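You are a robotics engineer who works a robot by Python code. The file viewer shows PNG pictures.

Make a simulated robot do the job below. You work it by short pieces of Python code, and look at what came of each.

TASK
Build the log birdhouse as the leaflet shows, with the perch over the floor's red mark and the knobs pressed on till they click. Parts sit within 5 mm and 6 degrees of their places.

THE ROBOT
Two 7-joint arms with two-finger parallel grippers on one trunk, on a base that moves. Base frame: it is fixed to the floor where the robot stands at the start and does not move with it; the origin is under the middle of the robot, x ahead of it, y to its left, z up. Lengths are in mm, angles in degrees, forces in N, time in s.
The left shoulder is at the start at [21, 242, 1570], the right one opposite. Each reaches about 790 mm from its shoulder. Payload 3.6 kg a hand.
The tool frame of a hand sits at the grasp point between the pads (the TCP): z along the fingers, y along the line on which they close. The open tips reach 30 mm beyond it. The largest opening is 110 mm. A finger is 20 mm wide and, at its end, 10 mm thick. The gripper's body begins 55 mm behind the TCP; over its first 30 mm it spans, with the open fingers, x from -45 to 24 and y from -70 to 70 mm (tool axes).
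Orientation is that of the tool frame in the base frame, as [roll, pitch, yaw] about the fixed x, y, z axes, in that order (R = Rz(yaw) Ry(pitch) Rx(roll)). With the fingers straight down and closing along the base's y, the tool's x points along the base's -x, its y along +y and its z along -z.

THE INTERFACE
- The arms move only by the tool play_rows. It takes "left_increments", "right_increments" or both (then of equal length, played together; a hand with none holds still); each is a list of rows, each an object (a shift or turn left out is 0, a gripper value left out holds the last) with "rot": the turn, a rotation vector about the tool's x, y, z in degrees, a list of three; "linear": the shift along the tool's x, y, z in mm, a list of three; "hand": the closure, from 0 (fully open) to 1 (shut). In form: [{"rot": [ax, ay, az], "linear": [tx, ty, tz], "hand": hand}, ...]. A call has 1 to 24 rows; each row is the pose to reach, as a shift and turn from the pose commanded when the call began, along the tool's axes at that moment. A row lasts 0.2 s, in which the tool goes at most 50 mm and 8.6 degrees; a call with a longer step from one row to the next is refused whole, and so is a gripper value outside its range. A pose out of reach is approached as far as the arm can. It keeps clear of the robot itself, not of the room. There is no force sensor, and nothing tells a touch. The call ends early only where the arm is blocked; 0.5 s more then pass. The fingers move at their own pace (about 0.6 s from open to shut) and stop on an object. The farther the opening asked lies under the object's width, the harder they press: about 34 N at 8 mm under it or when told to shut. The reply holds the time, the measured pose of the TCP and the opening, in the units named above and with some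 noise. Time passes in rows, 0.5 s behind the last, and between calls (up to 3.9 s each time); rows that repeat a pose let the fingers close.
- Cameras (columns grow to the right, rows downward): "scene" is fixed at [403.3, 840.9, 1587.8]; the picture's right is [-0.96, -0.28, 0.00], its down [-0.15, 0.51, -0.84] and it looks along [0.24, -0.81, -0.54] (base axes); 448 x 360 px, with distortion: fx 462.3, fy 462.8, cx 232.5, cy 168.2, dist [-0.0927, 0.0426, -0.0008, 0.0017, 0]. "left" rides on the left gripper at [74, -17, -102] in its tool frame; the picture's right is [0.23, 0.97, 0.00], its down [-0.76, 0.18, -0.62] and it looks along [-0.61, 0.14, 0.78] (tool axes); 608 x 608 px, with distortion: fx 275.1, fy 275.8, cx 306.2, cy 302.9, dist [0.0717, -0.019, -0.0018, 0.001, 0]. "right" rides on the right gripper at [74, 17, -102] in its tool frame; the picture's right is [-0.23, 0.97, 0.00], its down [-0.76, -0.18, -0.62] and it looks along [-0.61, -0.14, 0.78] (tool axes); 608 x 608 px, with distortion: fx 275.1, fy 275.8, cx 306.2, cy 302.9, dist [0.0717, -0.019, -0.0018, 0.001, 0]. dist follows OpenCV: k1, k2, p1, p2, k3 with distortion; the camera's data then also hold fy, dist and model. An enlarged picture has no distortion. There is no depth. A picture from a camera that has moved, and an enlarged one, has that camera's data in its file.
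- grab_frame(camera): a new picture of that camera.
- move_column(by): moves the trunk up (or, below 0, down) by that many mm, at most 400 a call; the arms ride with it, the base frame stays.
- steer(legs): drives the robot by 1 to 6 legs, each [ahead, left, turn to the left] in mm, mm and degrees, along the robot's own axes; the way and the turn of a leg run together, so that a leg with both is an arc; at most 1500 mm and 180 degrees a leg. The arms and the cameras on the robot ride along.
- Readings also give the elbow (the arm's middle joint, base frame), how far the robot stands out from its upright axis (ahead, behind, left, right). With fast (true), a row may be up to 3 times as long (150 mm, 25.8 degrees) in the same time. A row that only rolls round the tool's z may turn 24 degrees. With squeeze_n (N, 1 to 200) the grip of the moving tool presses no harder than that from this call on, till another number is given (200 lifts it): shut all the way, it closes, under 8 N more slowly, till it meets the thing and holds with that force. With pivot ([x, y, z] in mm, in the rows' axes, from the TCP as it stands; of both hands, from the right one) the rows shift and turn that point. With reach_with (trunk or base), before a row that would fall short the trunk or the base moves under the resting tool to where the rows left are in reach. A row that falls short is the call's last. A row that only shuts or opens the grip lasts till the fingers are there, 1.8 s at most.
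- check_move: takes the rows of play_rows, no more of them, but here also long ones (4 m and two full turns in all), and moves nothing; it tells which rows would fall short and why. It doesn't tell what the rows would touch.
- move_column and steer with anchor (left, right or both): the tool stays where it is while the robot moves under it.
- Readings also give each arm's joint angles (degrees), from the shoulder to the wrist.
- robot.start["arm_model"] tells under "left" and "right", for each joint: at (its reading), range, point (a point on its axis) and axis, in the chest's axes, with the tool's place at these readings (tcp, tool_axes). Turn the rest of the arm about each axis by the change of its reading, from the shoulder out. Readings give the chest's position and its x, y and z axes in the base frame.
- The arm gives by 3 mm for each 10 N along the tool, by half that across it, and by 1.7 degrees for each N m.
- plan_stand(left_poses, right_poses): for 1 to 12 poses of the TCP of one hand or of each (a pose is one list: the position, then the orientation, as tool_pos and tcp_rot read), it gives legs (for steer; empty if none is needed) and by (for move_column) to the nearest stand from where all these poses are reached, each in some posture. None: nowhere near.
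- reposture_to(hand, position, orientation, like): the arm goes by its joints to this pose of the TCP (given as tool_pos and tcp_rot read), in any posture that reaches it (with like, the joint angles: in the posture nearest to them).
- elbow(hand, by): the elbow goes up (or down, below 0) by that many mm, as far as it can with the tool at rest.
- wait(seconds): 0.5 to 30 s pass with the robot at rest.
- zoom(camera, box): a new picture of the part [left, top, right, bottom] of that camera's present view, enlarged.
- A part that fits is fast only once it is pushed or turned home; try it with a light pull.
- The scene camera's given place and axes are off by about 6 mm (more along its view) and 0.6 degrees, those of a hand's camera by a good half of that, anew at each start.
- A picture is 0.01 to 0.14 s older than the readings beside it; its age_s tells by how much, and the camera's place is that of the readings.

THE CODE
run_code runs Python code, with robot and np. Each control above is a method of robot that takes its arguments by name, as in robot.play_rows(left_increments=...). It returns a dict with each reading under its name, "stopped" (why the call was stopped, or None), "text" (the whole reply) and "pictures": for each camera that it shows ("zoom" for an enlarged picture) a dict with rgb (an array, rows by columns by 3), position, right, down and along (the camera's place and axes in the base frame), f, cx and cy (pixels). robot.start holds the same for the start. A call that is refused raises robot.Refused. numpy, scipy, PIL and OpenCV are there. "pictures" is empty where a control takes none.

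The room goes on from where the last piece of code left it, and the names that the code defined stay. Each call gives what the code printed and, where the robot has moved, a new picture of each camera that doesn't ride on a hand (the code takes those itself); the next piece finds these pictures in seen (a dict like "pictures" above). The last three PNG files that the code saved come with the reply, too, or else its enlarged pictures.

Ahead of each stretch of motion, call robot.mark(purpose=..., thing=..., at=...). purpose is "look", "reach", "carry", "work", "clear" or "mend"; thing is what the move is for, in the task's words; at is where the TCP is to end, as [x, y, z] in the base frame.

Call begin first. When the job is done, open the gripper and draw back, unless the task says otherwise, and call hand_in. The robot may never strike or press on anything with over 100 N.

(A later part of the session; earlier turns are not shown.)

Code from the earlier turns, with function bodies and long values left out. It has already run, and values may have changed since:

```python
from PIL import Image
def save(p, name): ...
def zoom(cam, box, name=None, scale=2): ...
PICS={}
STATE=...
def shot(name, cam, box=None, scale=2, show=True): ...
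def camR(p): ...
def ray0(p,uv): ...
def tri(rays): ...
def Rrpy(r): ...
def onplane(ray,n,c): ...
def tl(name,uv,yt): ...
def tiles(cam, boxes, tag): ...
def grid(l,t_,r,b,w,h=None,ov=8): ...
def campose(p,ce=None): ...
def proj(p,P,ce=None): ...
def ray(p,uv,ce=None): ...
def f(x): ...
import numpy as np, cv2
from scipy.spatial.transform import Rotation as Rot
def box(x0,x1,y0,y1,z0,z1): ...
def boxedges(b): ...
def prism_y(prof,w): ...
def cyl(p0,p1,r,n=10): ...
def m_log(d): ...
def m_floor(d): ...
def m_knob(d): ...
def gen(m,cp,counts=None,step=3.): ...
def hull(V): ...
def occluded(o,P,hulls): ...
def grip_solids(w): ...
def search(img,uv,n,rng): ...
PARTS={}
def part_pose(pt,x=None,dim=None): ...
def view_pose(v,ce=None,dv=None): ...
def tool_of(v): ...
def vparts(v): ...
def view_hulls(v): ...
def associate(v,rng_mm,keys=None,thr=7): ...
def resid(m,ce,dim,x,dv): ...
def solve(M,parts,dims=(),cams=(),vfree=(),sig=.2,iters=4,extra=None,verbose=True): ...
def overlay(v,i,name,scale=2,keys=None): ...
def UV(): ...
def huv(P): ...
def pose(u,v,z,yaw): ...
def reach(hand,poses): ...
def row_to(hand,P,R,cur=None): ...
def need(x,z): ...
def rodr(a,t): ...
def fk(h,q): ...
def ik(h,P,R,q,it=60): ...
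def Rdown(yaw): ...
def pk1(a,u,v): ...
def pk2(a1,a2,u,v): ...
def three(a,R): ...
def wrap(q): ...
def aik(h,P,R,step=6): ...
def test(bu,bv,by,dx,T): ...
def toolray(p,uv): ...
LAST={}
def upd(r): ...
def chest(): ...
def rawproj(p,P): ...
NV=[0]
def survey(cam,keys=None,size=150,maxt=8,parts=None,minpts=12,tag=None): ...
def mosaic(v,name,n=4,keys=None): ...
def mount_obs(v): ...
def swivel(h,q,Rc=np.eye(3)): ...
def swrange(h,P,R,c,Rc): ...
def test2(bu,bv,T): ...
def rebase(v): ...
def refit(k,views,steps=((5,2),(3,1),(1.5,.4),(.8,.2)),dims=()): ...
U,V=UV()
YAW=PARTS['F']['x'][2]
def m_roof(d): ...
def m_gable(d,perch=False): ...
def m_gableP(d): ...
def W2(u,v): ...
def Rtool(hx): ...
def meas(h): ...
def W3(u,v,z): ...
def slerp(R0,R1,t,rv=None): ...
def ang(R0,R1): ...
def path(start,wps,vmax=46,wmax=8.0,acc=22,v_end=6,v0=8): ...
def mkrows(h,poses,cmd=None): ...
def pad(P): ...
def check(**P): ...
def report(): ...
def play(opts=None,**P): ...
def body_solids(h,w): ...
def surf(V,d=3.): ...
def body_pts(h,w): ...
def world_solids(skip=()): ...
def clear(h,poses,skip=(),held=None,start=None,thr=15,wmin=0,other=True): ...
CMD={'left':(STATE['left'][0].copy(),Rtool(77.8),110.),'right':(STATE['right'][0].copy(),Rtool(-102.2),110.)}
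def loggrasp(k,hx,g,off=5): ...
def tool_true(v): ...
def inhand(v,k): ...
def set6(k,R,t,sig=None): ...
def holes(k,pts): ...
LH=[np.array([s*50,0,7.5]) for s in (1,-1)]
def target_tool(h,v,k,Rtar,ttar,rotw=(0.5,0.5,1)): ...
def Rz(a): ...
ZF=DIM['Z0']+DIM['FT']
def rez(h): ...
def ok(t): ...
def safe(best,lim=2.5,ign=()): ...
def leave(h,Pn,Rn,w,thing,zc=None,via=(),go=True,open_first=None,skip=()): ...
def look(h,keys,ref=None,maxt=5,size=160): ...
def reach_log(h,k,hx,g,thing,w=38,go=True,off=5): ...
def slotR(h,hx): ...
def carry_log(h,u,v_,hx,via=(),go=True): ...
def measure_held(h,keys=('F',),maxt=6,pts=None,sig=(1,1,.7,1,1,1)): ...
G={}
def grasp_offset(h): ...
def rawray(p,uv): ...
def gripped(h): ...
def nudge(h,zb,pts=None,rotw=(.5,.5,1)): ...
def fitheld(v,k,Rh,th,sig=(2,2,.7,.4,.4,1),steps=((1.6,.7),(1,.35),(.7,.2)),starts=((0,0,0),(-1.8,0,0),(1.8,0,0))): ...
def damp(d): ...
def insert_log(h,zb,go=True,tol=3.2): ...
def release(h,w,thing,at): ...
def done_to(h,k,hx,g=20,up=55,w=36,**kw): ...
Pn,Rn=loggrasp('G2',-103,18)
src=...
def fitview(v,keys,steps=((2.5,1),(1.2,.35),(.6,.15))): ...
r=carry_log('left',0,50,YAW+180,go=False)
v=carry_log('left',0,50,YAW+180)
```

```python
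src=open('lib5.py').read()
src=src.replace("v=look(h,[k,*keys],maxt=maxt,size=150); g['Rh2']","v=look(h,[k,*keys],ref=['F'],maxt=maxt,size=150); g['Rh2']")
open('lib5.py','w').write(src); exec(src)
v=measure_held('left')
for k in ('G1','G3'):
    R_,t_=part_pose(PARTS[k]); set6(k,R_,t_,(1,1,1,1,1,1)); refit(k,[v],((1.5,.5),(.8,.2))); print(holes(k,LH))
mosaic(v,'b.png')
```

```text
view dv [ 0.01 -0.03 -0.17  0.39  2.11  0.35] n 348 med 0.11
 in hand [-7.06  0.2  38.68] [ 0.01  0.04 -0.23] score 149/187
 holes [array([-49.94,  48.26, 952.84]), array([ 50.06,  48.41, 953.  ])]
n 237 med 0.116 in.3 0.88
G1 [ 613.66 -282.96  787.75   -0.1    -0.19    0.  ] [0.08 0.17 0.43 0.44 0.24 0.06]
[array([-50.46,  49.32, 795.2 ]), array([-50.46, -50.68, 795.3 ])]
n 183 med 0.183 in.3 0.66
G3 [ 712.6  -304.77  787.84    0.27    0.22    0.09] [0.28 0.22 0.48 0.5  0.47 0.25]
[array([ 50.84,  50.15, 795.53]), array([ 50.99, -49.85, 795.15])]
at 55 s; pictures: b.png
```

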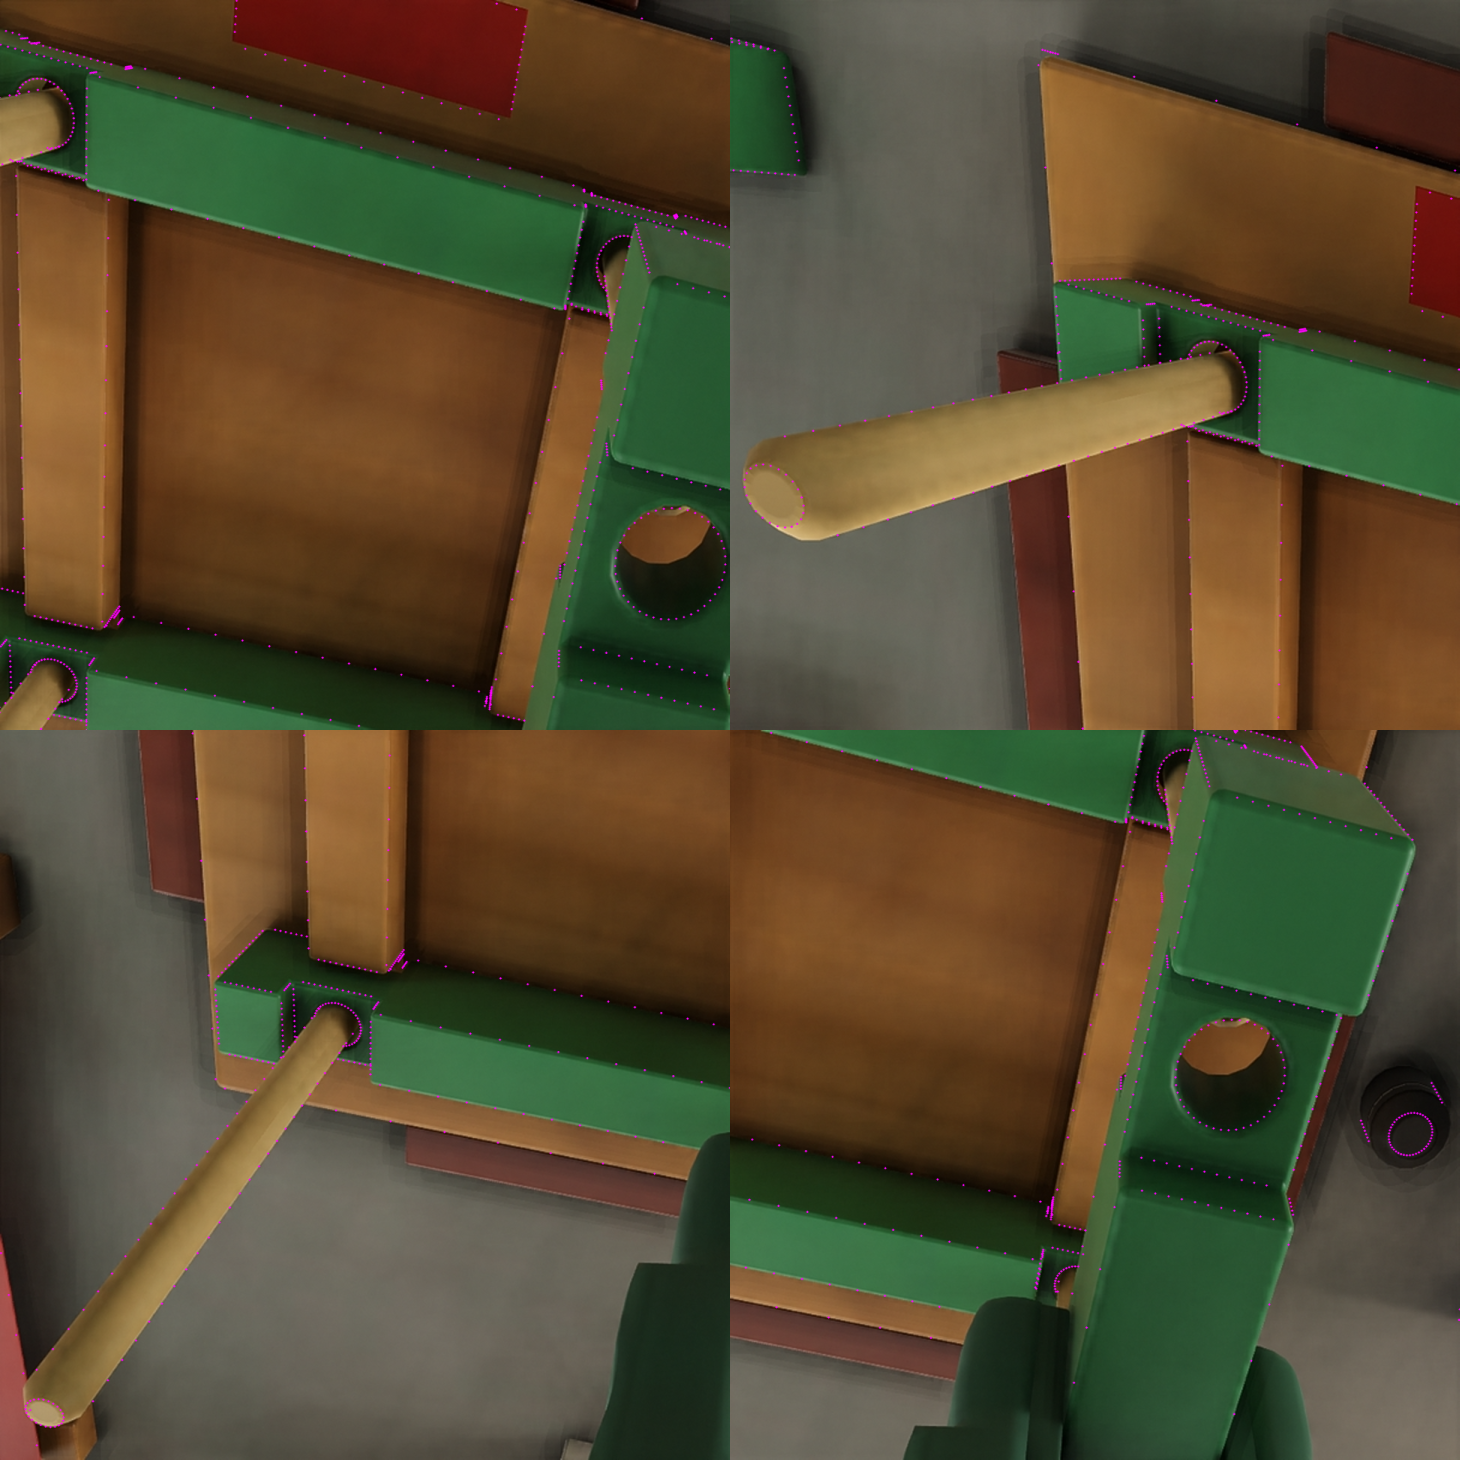

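```python
ZL=[ZF+1.1+15.1*i for i in range(7)]; print(ZL)
print(insert_log('left',ZL[1])); save(G['left']['view']['full'],'a.png')
```

```text
[787.3553722620845, 802.4553722620846, 817.5553722620846, 832.6553722620845, 847.7553722620845, 862.8553722620845, 877.9553722620846]
 corr uvz [-0.05  1.68 -2.37] rot [-0.02  0.03 -0.08]
clear left {('hand', 'F'): (3.9, 8)}
check 8 rows: every row is in reach
 l uvz [ -7.19  48.9  843.5 ] w 14.8 err [-0.08  0.41  1.38] [ 0.1  -0.15 -0.1 ] q [ 108.   23. -111.  106.  113.  -85.  106.] elb [ -90.  294. 1134.] sw 105
 r uvz [ -65.5  -204.97  875.9 ] w 35.6 err [0.  0.3 0.9] [-0.53 -0.09 -0.22] q [  89.   48.  -86.  128.  114. -110.   25.] elb [-154. -500. 1063.] sw 86
 t 57.1 chest [-390.27  -26.78] 1123.4
 view dv [-0.02 -0.05 -0.02  0.53  1.42  0.97] n 162 med 0.10
 in hand [-6.93  0.13 38.67] [ 0.1  -0.02 -0.18] score 111/141
 holes [array([-49.88,  50.54, 813.25]), array([ 50.12,  50.5 , 813.54])]
 bottom 805.9 want 802.5
True
at 57 s; pictures: scene, a.png
```

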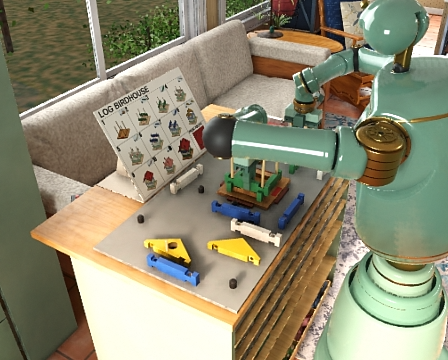

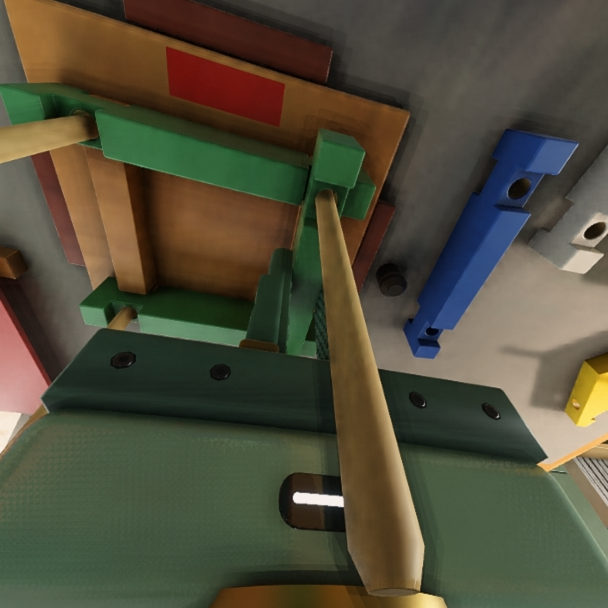

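```python
src=open('lib5.py').read().replace("Pb=Pa+[0,0,zb+1.5-ZT]","Pb=Pa+[0,0,zb+.5-ZT]"); open('lib5.py','w').write(src); exec(src)
Pn,Rn=loggrasp('W4',77,20)
pl=leave('left',Pn+[0,0,55],Rn,36,'green log',go=False)
check(left=pl+[(Pn+[0,0,25],Rn,36),(Pn,Rn,36)])
```

```text
clear left {('hand', 'G4'): (8.1, 1), ('hand', 'F'): (5.2, 1)}
check 17 rows: every row is in reach
check 19 rows: every row is in reach
at 57 s; pictures: scene
```

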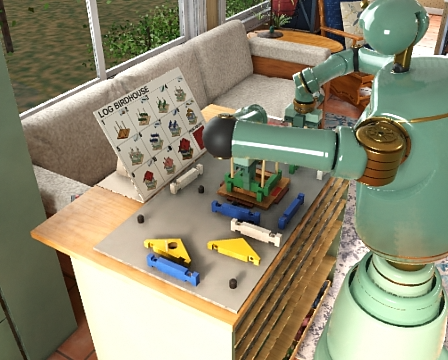

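```python
r=done_to('left','W4',77,20); print(r is True)
if r is True and reach_log('right','G2',-103,18,'green log'):
    v=carry_log('right',0,-50,YAW-180)
    if isinstance(v,dict): save(v['full'],'a.png')
```

```text
l uvz [ -7.22  49.5  844.7 ] w 35.8 err [0.02 1.01 2.58] [ 0.   -0.13  0.  ] q [ 108.   23. -111.  106.  113.  -84.  106.] elb [ -87.  296. 1135.] sw 105
 r uvz [ -65.57 -205.09  875.8 ] w 35.6 err [-0.1  0.2  0.8] [-0.53 -0.09 -0.22] q [  89.   48.  -86.  128.  114. -110.   25.] elb [-154. -500. 1063.] sw 86
 t 58.1 chest [-390.27  -26.78] 1123.4
clear left {('hand', 'G4'): (10.1, 1), ('hand', 'F'): (5.2, 1)}
check 17 rows: every row is in reach
 l uvz [200.35  80.3  869.7 ] w 35.8 err [ 2.55 -1.12 -1.4 ] [ 0.25  0.45 -0.02] q [  95.    2.  -82.   32.  113. -108.  -31.] elb [ -72.  176. 1083.] sw 79
 r uvz [ -65.52 -204.87  876.  ] w 35.6 err [0.  0.4 1. ] [-0.53 -0.09 -0.22] q [  89.   48.  -86.  128.  114. -110.   25.] elb [-154. -500. 1063.] sw 86
 t 61.9 chest [-390.19  -26.66] 1123.4
True
 view dv [0.07 0.01 0.08 0.61 0.71 0.05] n 464 med 0.07
n 323 med 0.055 in.3 0.9
G2 [ 553.24 -475.16   77.75] [0.04 0.06 0.05]
 moved [-0.   -0.05 -0.06]
clear right {('hand', 'G2'): (8.8, 3), ('hand', 'table'): (11.7, 4)}
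check 4 rows: every row is in reach
 l uvz [200.37  80.2  870.  ] w 35.8 err [ 1.78 -0.88 -0.68] [0.47 0.17 0.18] q [  95.    2.  -82.   32.  112. -107.  -30.] elb [ -72.  180. 1084.] sw 79
 r uvz [ -65.52 -207.13  818.6 ] w 14.8 err [1.1  0.25 0.92] [-0.26 -0.25  0.05] q [  80.   48.  -87.  125.  102. -105.   20.] elb [-163. -501. 1030.] sw 85
 t 63.6 chest [-390.27  -26.78] 1123.4
 width 14.8
 view: no reference
 in hand [-6.2   0.36 42.41] [-0.08 -0.07  0.  ] score 154/177
clear right {('held', 'table'): (4.4, 1), ('held', 'F'): (4.7, 19)}
check 19 rows: every row is in reach
 l uvz [200.61  80.05 870.  ] w 35.8 err [ 1.98 -1.08 -0.68] [0.47 0.17 0.18] q [  95.    1.  -82.   32.  112. -107.  -31.] elb [ -74.  179. 1082.] sw 79
 r uvz [ -4.98 -51.96 984.8 ] w 14.9 err [ 0.45 -1.68 -2.15] [-0.31 -0.03  0.02] q [ 123.   16. -104.  101.  136.  -94.  109.] elb [ -91. -346. 1221.] sw 110
 t 67.8 chest [-390.97  -28.17] 1124.8
 view dv [-0.05 -0.08 -0.   -0.55  1.72  0.76] n 291 med 0.09
 in hand [-6.48  0.42 42.12] [0.03 0.04 0.09] score 68/119
 holes [array([ 50.86, -50.29, 951.22]), array([-49.14, -50.16, 950.95])]
at 68 s; pictures: scene, a.png
```

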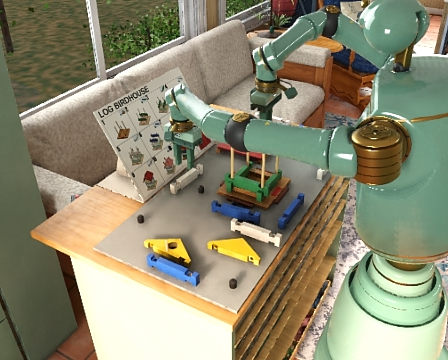

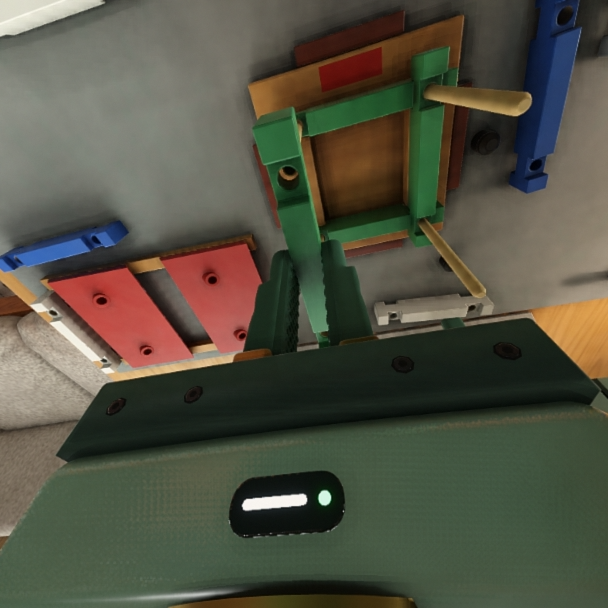

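```python
r=insert_log('right',ZL[1]); print(r); save(G['right']['view']['full'],'a.png')
Pn,Rn=loggrasp('W1',-103,20)
pl=leave('right',Pn+[0,0,55],Rn,36,'green log',go=False)
check(right=pl+[(Pn+[0,0,25],Rn,36),(Pn,Rn,36)])
```

```text
corr uvz [-0.85  0.18 -0.54] rot [0.12 0.02 0.08]
clear right {('hand', 'F'): (5.0, 8)}
check 8 rows: every row is in reach
 l uvz [198.63  79.29 871.7 ] w 35.8 err [-0.12 -1.38  1.02] [0.47 0.17 0.18] q [  95.    1.  -82.   32.  112. -107.  -31.] elb [ -74.  179. 1082.] sw 79
 r uvz [ -4.08 -50.52 855.4 ] w 14.9 err [ 2.01  0.36 10.77] [-0.2  -0.41 -0.06] q [ 107.   14. -109.   99.  116.  -84.  109.] elb [ -69. -339. 1137.] sw 106
 t 69.9 chest [-391.96  -28.81] 1124.6
 view dv [-0.07  0.02  0.03 -0.44  0.84  0.13] n 146 med 0.12
 in hand [-5.19  0.97 43.5 ] [-0.95 -0.69 -0.23] score 80/129
 holes [array([ 50.64, -48.84, 820.52]), array([-49.34, -49.32, 818.63])]
 bottom 812.1 want 802.5
False
clear right {('hand', 'G2'): (1.9, 1), ('hand', 'F'): (5.1, 1)}
check 16 rows: right hand would fall short: row 16 (row 16: joint 4 at its end (1 is at the shoulder); short by 10.0 mm and 2.0 degrees; the last pose is in reach with the trunk moved by 50.0 mm; with reach_with the robot looks for a place from which the rows are in reach)
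check 18 rows: right hand would fall short: row 16 (row 16: joint 4 at its end (1 is at the shoulder); short by 10.0 mm and 2.0 degrees; another posture of the arm reaches the last pose; with reach_with the robot looks for a place from which the rows are in reach)
at 70 s; pictures: scene, a.png
```

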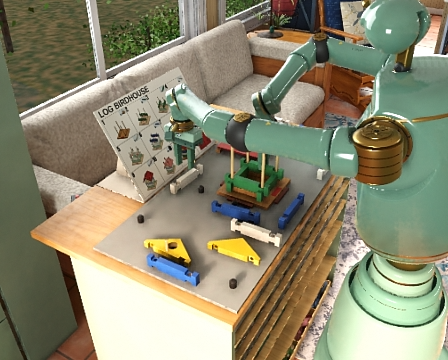

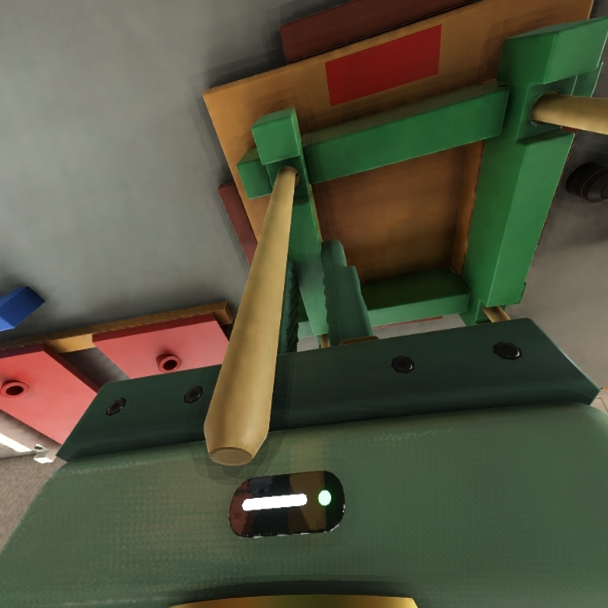

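```python
shot('c1','right',[225,100,345,220]); shot('c2','scene',[225,150,295,206]); shot('c3','left',None,scale=1)
```

```text
at 70 s; pictures: c1.png, c2.png, c3.png
```

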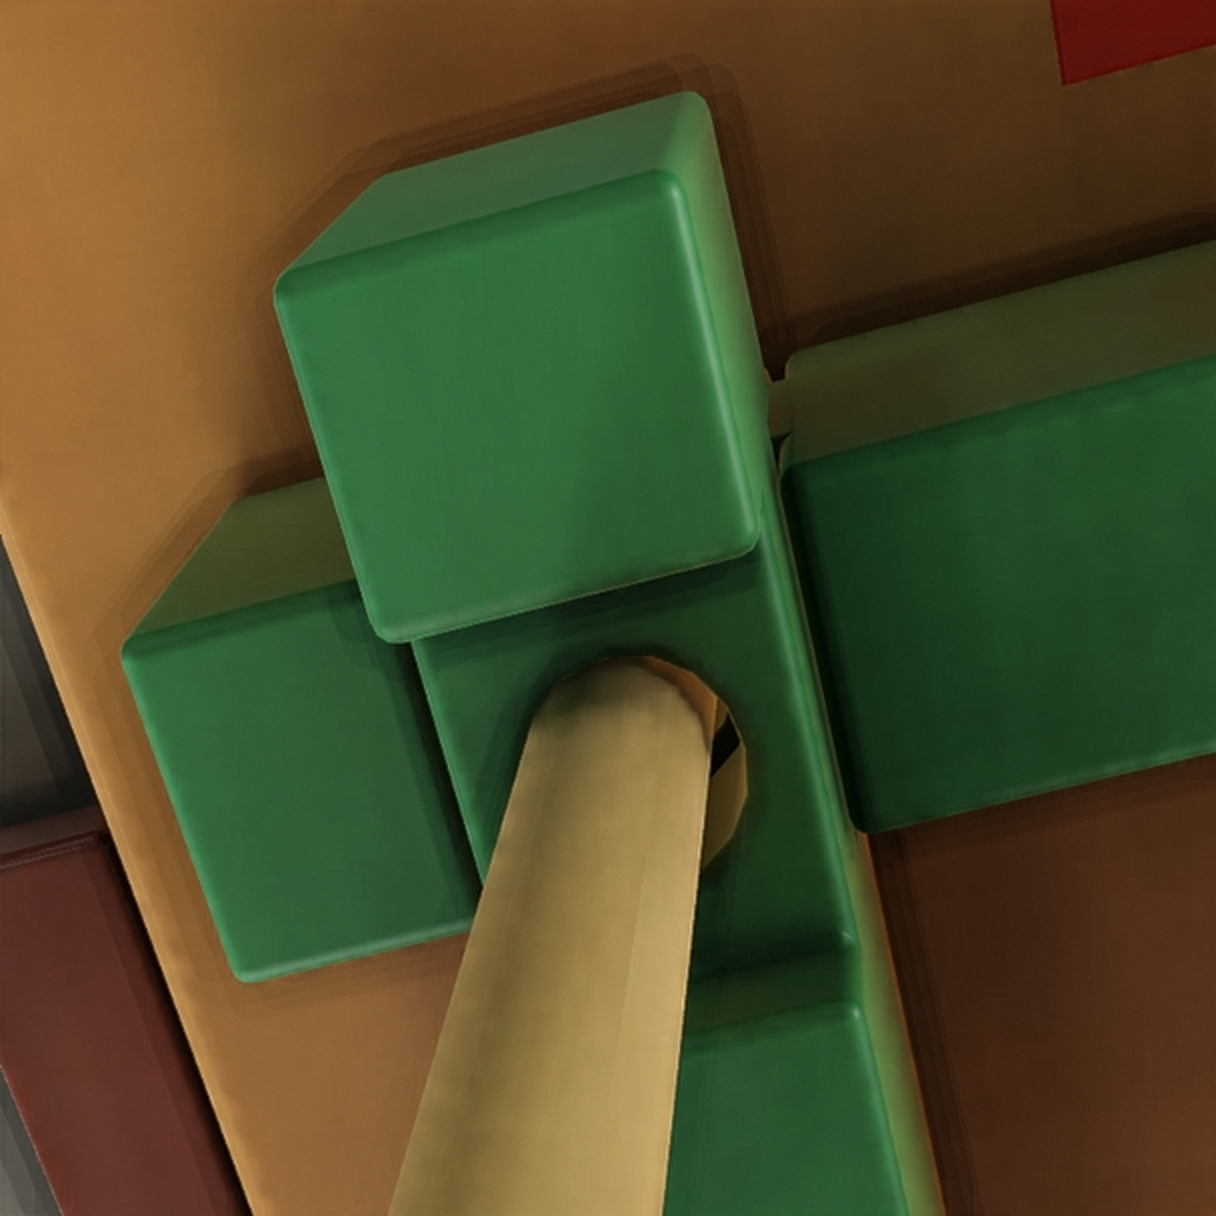

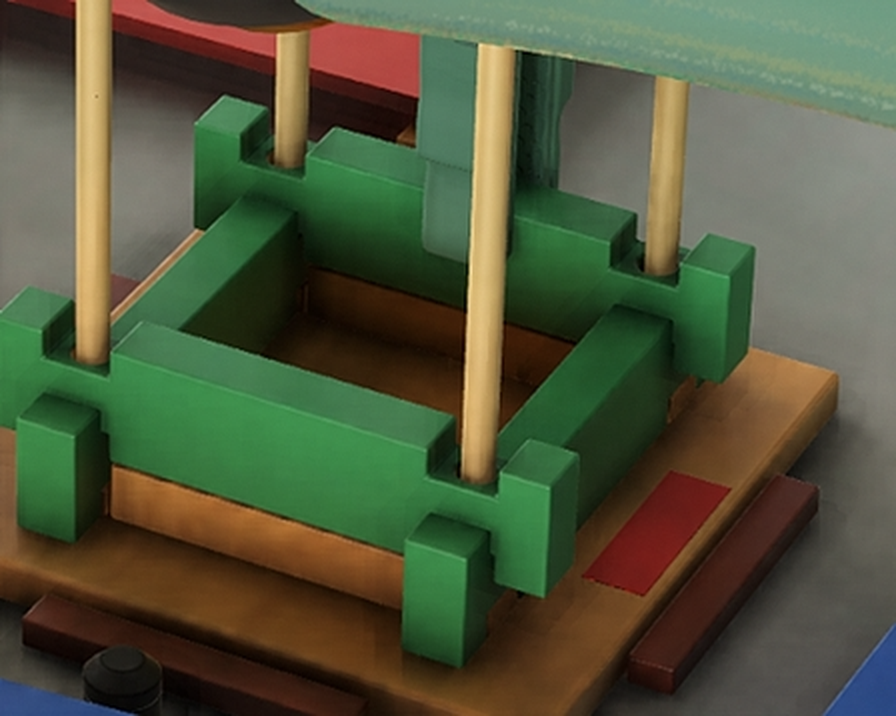

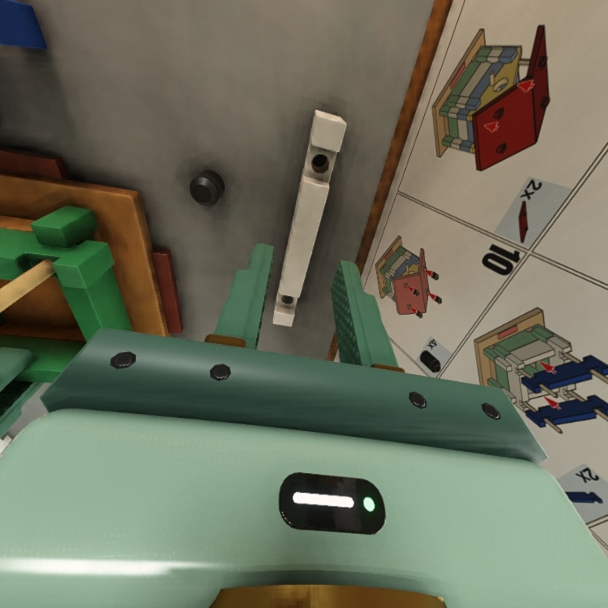

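```python
h='right'; p0,R0,w0=CMD[h]; d=-.4*U-1.4*V
pl=[(p0+[0,0,7],R0,0.),(p0+d*.5+[0,0,12.5],R0,0.),(p0+d+[0,0,12.5],R0,0.),(p0+d+[0,0,8],R0,0.),(p0+d+[0,0,3],R0,0.),(p0+d,R0,0.)]
robot.mark(purpose='mend',thing='green log',at=(p0+d).round().tolist())
play(right=pl,rezero=False)
v=measure_held(h,maxt=4,sig=(2,2,2,1.5,1.5,1)); shot('c2','scene',[225,150,295,206])
```

```text
l uvz [198.8   79.43 871.8 ] w 35.8 err [ 0.08 -1.28  1.12] [0.44 0.07 0.18] q [  95.    1.  -82.   32.  112. -107.  -31.] elb [ -74.  179. 1082.] sw 79
 r uvz [ -7.07 -50.9  855.4 ] w 14.8 err [-0.29  1.93 10.77] [-0.3  -0.39  0.14] q [ 107.   15. -109.  100.  115.  -84.  109.] elb [ -71. -337. 1135.] sw 106
 t 71.3 chest [-392.13  -28.95] 1124.7
 view dv [-0.04 -0.07 -0.11  0.58 -0.24 -0.28] n 135 med 0.09
 in hand [-5.8   0.91 43.28] [-0.86  0.48 -0.06] score 79/129
 holes [array([ 49.82, -50.3 , 819.5 ]), array([-50.18, -50.6 , 819.5 ])]
at 71 s; pictures: scene, c2.png
```

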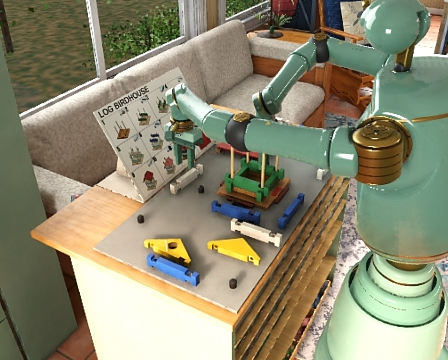

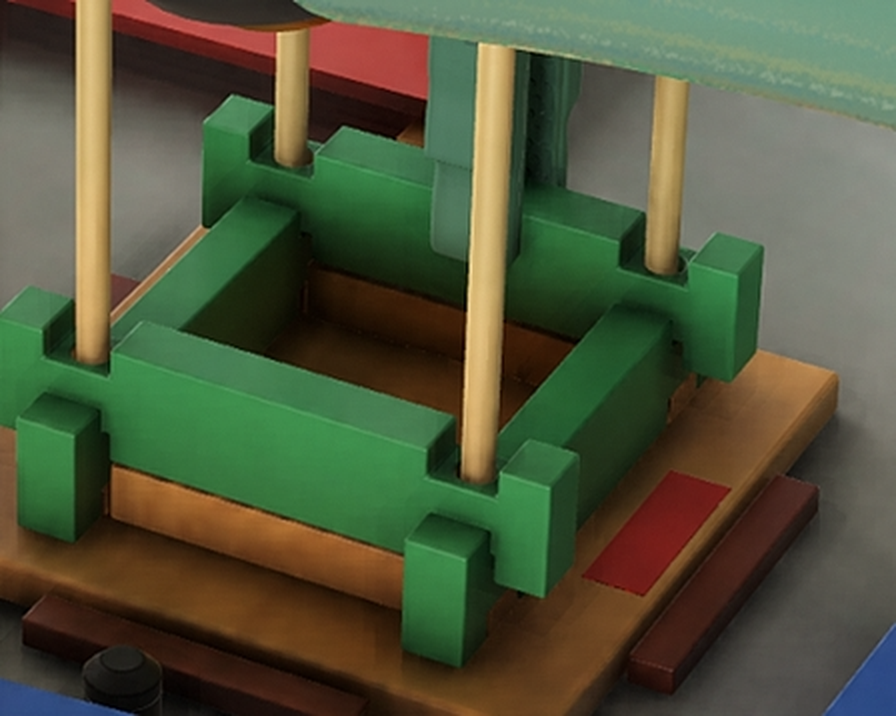

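```python
def scene_view(boxes,tag=None):
    NV[0]+=1; tag=f'S{NV[0]}'
    return dict(cam='scene',tag=tag,tiles=[shot(f'{tag}_{i}','scene',b,show=False) for i,b in enumerate(boxes)],parts=[k for k in PARTS if not PARTS[k].get('off')],occ=[s@meas(h)[1].T+meas(h)[0] for h in ('left','right') for s in body_solids(h,LAST[h+'_grip_width'])])
vs=scene_view([[215,150,290,210]])
vr=rebase(survey('right',keys=['G1','G2','G3','G4','F'],maxt=10,size=120)); vl=rebase(survey('left',keys=['G1','G2','G3','G4','F'],maxt=4,size=130))
for vv in (vs,vr,vl): fitview(vv,['F'])
for k in ('G1','G2','G3','G4'):
    R_,t_=part_pose(PARTS[k]); set6(k,R_,t_,(2,2,2,1.5,1.5,1))
    for rng,sg in ((1.8,.7),(1,.3),(.7,.2)):
        M=sum([associate(vv,rng,[k],thr=5) for vv in (vs,vr,vl)],[]); sd=solve(M,[k],sig=sg,verbose=False)
    print(k,holes(k,LH),PARTS[k]['x'][3:],sd[('p',k)])
overlay(vs,0,'a.png',scale=3); mosaic(vr,'b.png'); shot('c1','right',[235,110,335,210])
```

```text
view dv [ 0.03 -0.07 -0.03 -0.05 -0.25  0.16] n 295 med 0.17
 view dv [-0.05 -0.09 -0.1   0.48 -0.18 -0.26] n 179 med 0.11
 view dv [ 0.   -0.   -0.07 -0.13  0.24 -0.36] n 57 med 0.05
G1 [array([-49.78,  49.73, 795.58]), array([-49.45, -50.27, 795.08])] [0.39 0.18 0.19] [0.12 0.12 0.2  0.21 0.3  0.09]
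G2 [array([ 49.31, -50.77, 819.49]), array([-50.69, -50.35, 819.52])] [-1.5   0.36 -0.41] [0.13 0.22 0.23 0.42 0.21 0.21]
G3 [array([ 50.78,  49.9 , 795.86]), array([ 50.37, -50.1 , 795.81])] [-0.16  0.15 -0.32] [0.14 0.09 0.1  0.14 0.29 0.1 ]
G4 [array([-49.58,  50.28, 811.74]), array([ 50.42,  50.27, 811.64])] [ 0.14  0.03 -0.  ] [0.07 0.11 0.07 0.25 0.09 0.06]
at 71 s; pictures: a.png, b.png, c1.png
```

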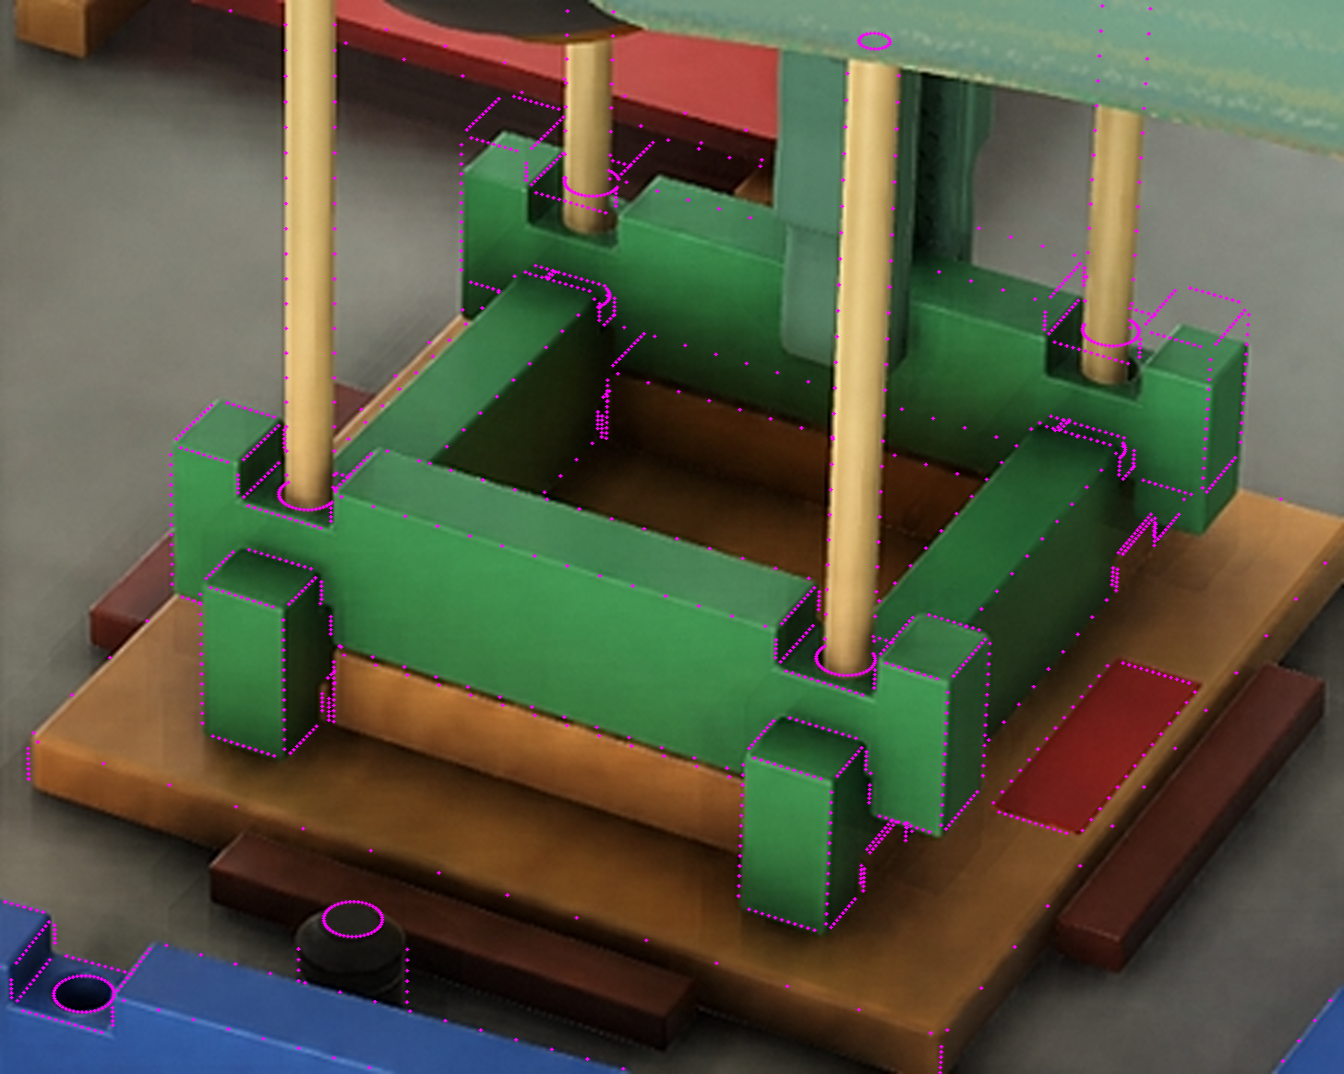

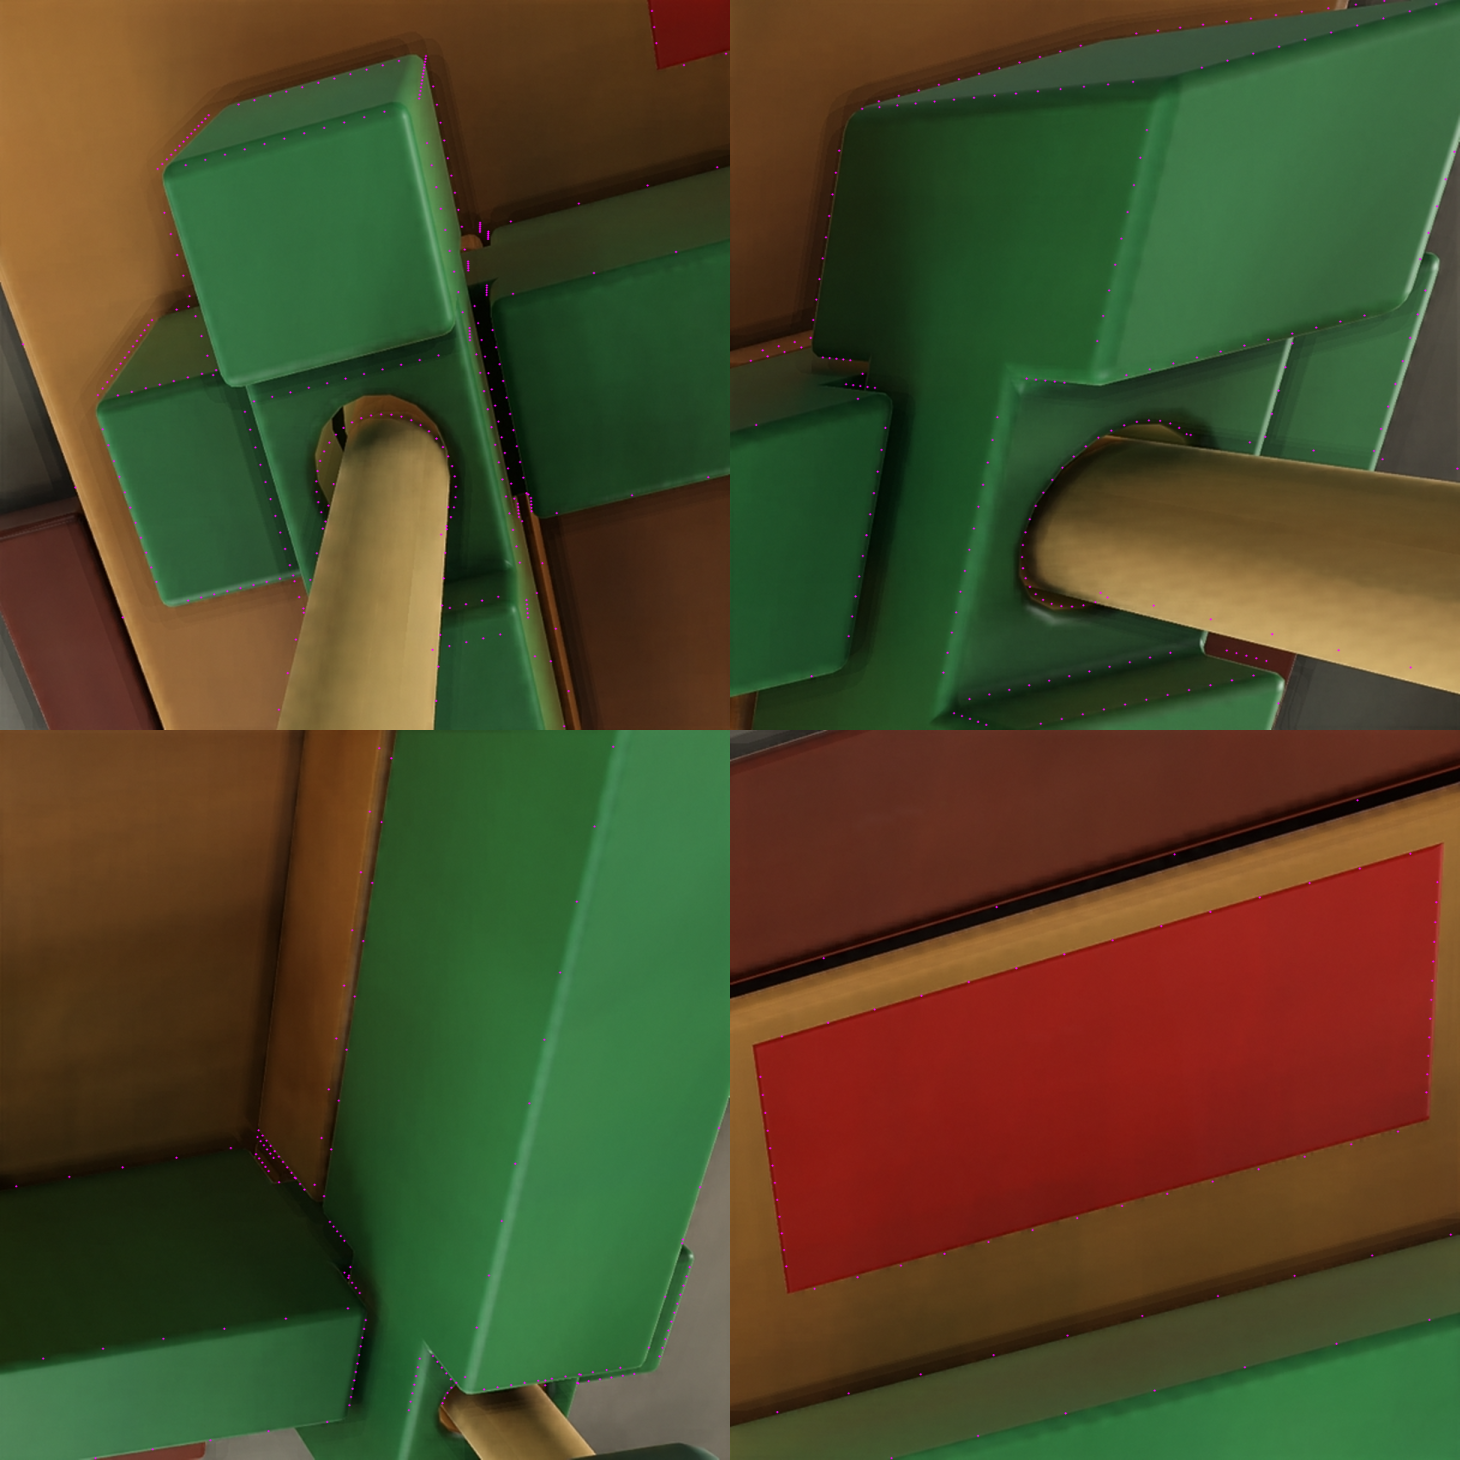

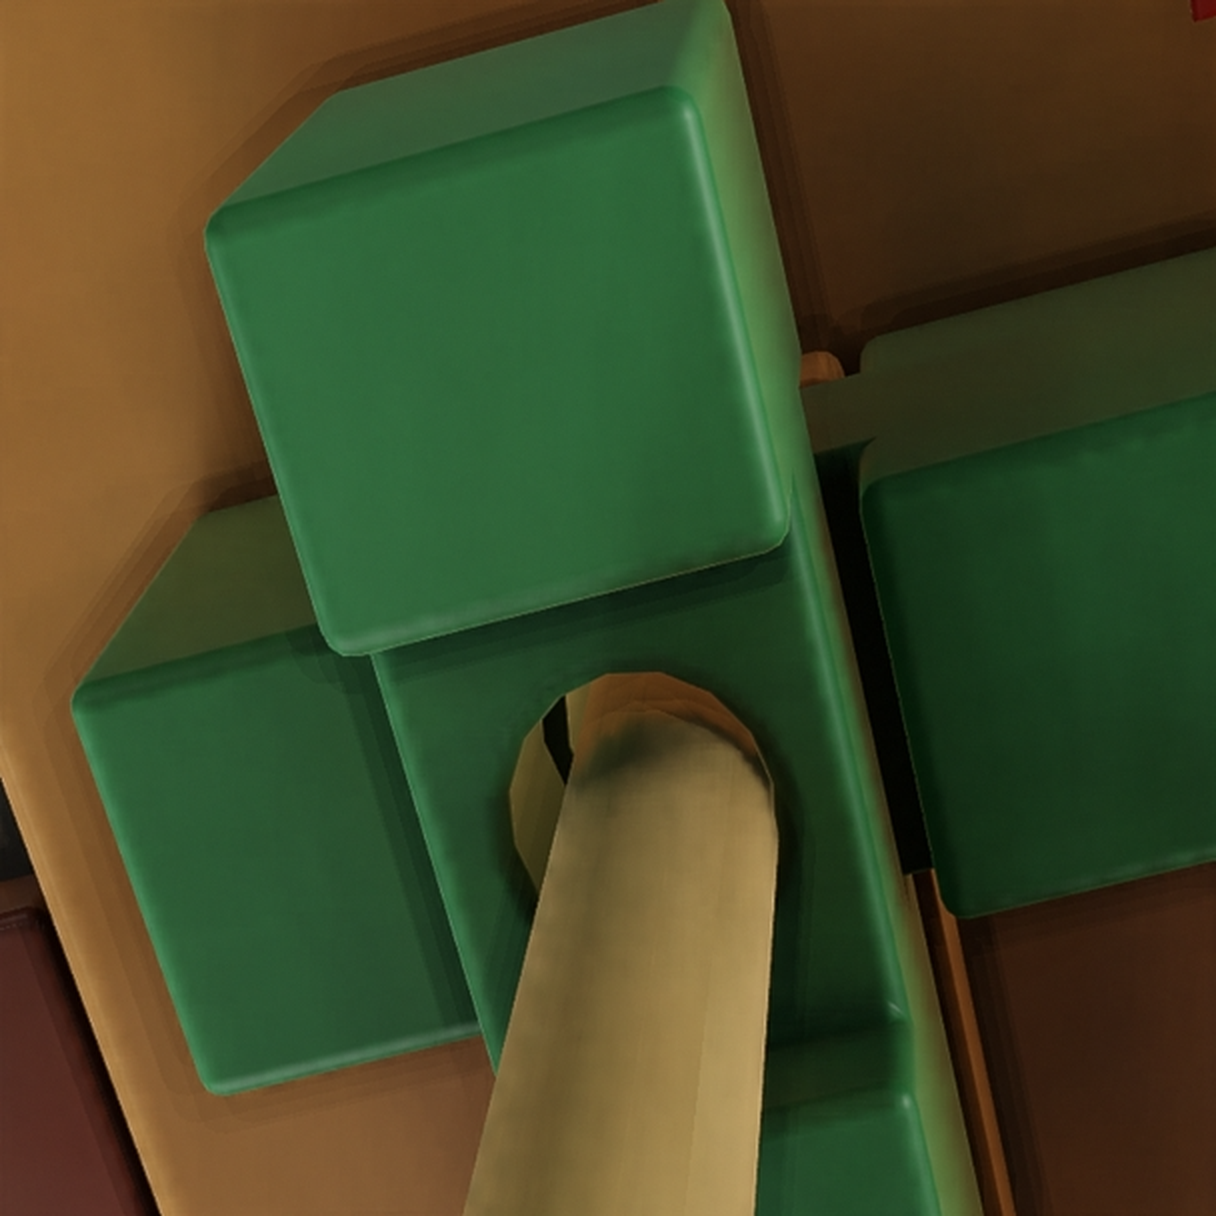

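```python
names=[n for n,p in PICS.items() if p['cam']=='right' and p['box'] is None][-6:]; print(names)
keep=dict(PARTS['G2']); g=G['right']
for tag in names[1:]:
    vv=dict(cam='right',tag=tag,tiles=[p for n,p in PICS.items() if n.startswith(tag+'_')],parts=['G2'],w=15); print(tag)
    for z0 in (42.4,47,51.5):
        fitheld(vv,'G2',g['Rh'],np.array([-6,0,z0]),sig=(2,2,3,1.5,1.5,1))
PARTS['G2']=keep
ims=[cv2.resize(np.asarray(PICS[n]['rgb']).astype(np.uint8)[90:370,240:370],None,fx=3,fy=3,interpolation=cv2.INTER_CUBIC) for n in names[1:5]]
im=np.concatenate(ims,1)
for y in range(0,im.shape[0],60): im[y,::3]=(255,255,0)
Image.fromarray(im).save('a.png')
```

```text
['R30', 'R31', 'R32', 'R33', 'R34', 'R36']
R31
 in hand [-6.2   0.41 42.16] [-0.15 -0.19 -0.  ] score 143/163
 in hand [-6.2   0.41 42.54] [-0.21 -0.07 -0.01] score 141/163
 in hand [-6.43  0.1  48.45] [-0.47  0.26  0.02] score 119/157
R32
 in hand [-5.02  0.42 44.58] [ 0.05 -0.41 -0.04] score 78/130
 in hand [-5.61  0.08 51.82] [ 0.88  0.96 -0.01] score 127/155
 in hand [-5.81  0.08 52.37] [ 0.79  0.86 -0.06] score 126/160
R33
 in hand [-5.24  0.92 44.01] [-0.99 -0.61 -0.18] score 80/131
 in hand [-5.86  0.65 50.02] [-0.28  0.02 -0.18] score 97/143
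 in hand [-5.77  0.55 51.09] [-0.29  0.39 -0.11] score 103/142
R34
 in hand [-5.78  0.89 43.52] [-0.87  0.54 -0.06] score 78/132
 in hand [-5.72  0.55 49.71] [ 0.03  0.2  -0.07] score 105/145
 in hand [-5.71  0.44 50.94] [-0.18  0.54  0.01] score 110/147
R36
 in hand [-5.25  0.77 44.42] [-0.9  -0.38 -0.05] score 81/129
 in hand [-5.68  0.53 49.76] [ 0.03  0.27 -0.05] score 105/145
 in hand [-5.73  0.44 50.97] [-0.17  0.51  0.  ] score 112/146
at 71 s; pictures: a.png
```

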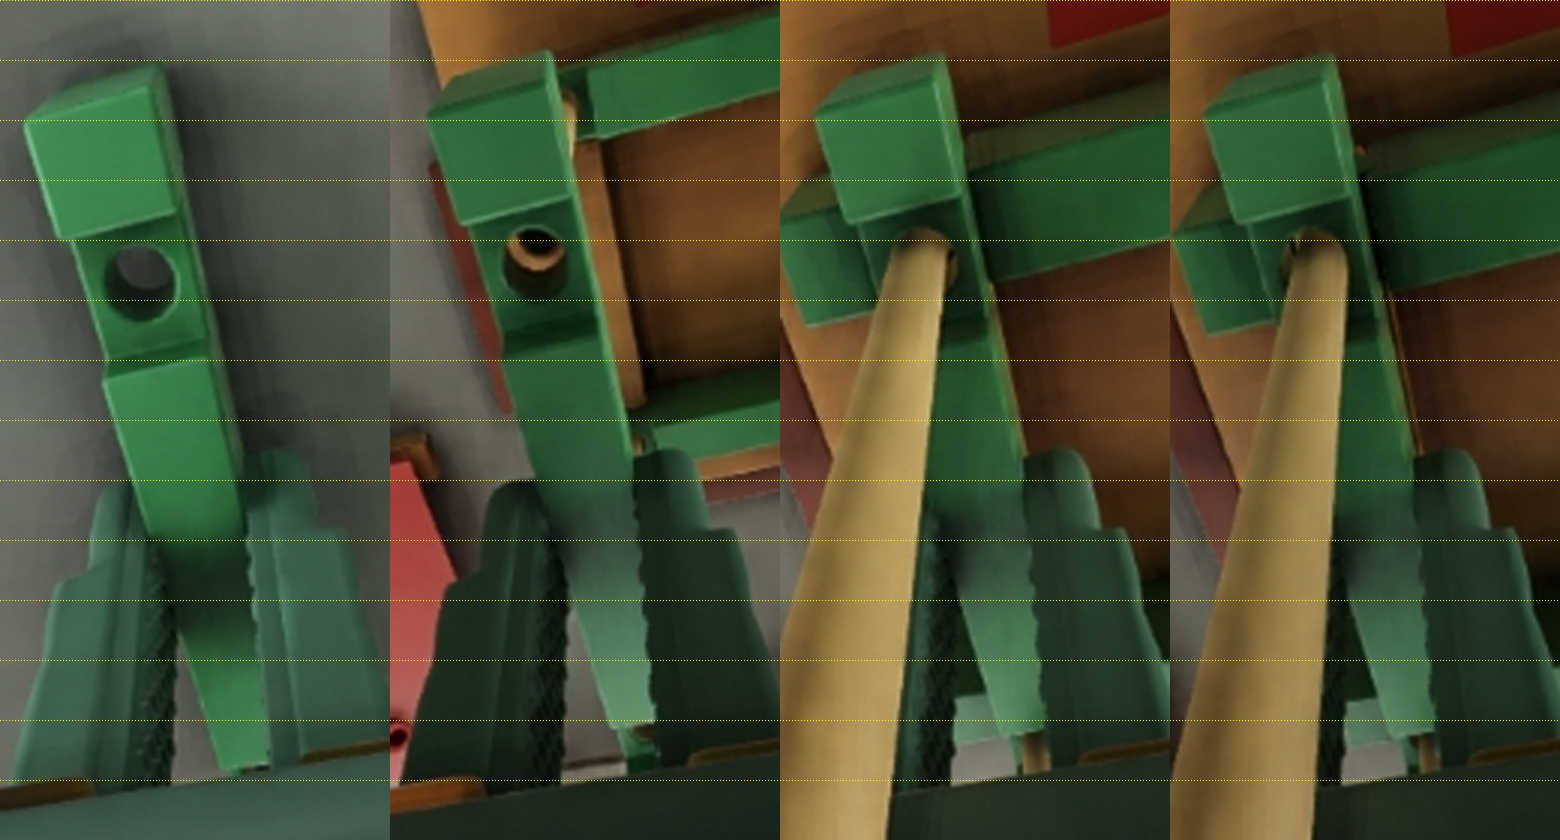

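```python
src=open('lib5.py').read()
src+=r'''
def measure_held(h,keys=('F',),maxt=6,pts=None,sig=(2,2,1.5,.7,.7,1),zs=(0,-3.5,4,8,12)):
    g=G[h]; k=g['k']; p,R=meas(h); set6(k,R@g['Rh'],p+R@g['th']); PARTS[k]['held']=True
    v=look(h,[k,*keys],ref=['F'],maxt=maxt,size=150); res=[]
    for dz in zs:
        Rh2,th2=fitheld(v,k,g['Rh'],g['th']+[0,0,dz],sig=sig,quiet=True); res.append((FS[0],FS[1],Rh2,th2,dict(PARTS[k]),dz))
        if dz==0 and FS[0]>.78*FS[1] and abs(th2[2]-g['th'][2])<1: break
    b=max(res,key=lambda r:r[0]*(1.04 if r[5]==0 else 1)); PARTS[k]=b[4]; PARTS[k]['held']=True; g['Rh2'],g['th2']=b[2],b[3]
    print(' in hand',b[3],'was',g['th'],np.degrees(Rot.from_matrix(b[2]@g['Rh'].T).as_rotvec()),'score %.0f/%d'%b[:2])
    print(' holes',holes(k,pts or LH)); g['view']=v; return v
'''
src=src.replace("starts=((0,0,0),(-1.8,0,0),(1.8,0,0))):","starts=((0,0,0),(-1.8,0,0),(1.8,0,0)),quiet=False):")
src=src.replace("PARTS[k]=best[1]; Rh2,th2=inhand(v,k); print(","PARTS[k]=best[1]; Rh2,th2=inhand(v,k); FS[:]=[best[0],best[2]]\n    if not quiet: print(")
src=src.replace("Pt=W3(u,v_,ZT+1.5)","Pt=W3(u,v_,ZT+5)")
src=src.replace("g=G[h]; k=g['k']; v=g['view']; p0=CMD[h][0]\n","g=G[h]; k=g['k']; v=g['view']; p0=CMD[h][0]; g['th']=np.array([g['th2'][0],0,g['th2'][2]])\n")
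FS=[0,0]; open('lib5.py','w').write(src); exec(src)
ZL=[788.1+15.7*i for i in range(7)]
set6('G2',Rz(YAW),W3(0,-50,803.9)); set6('G4',Rz(YAW),W3(0,50,803.9)); set6('G1',Rz(YAW+90),W3(-50,0,788)); set6('G3',Rz(YAW+90),W3(50,0,788))
h='right'; p0,R0,w0=CMD[h]; p1=p0+[0,0,10.5]
Pn,Rn=loggrasp('W1',-103,24); Ph=Pn+55*V+[0,0,58]
robot.mark(purpose='clear',thing='green log',at=Ph.round().tolist())
play(right=[(p0+[0,0,6],R0,0.),(p1,R0,0.),(p1,R0,36.)])
pl=leave(h,Ph,Rn,36,'green log',go=False)
check(right=pl+[(Pn+25*V+[0,0,25],Rn,36),(Pn,Rn,36)])
```

```text
l uvz [200.91  80.53 872.3 ] w 35.8 err [ 2.38 -0.68  1.62] [0.47 0.17 0.18] q [  95.    2.  -82.   32.  112. -107.  -31.] elb [ -77.  178. 1080.] sw 79
 r uvz [ -4.8  -51.41 854.1 ] w 35.8 err [ 1.81  0.93 -1.03] [-0.04 -0.14  0.04] q [ 107.   15. -109.  100.  115.  -84.  109.] elb [ -70. -338. 1136.] sw 106
 t 72.3 chest [-391.23  -27.51] 1124.6
clear right {('hand', 'F'): (5.2, 1)}
check 16 rows: every row is in reach
check 18 rows: every row is in reach
at 72 s; pictures: scene
```

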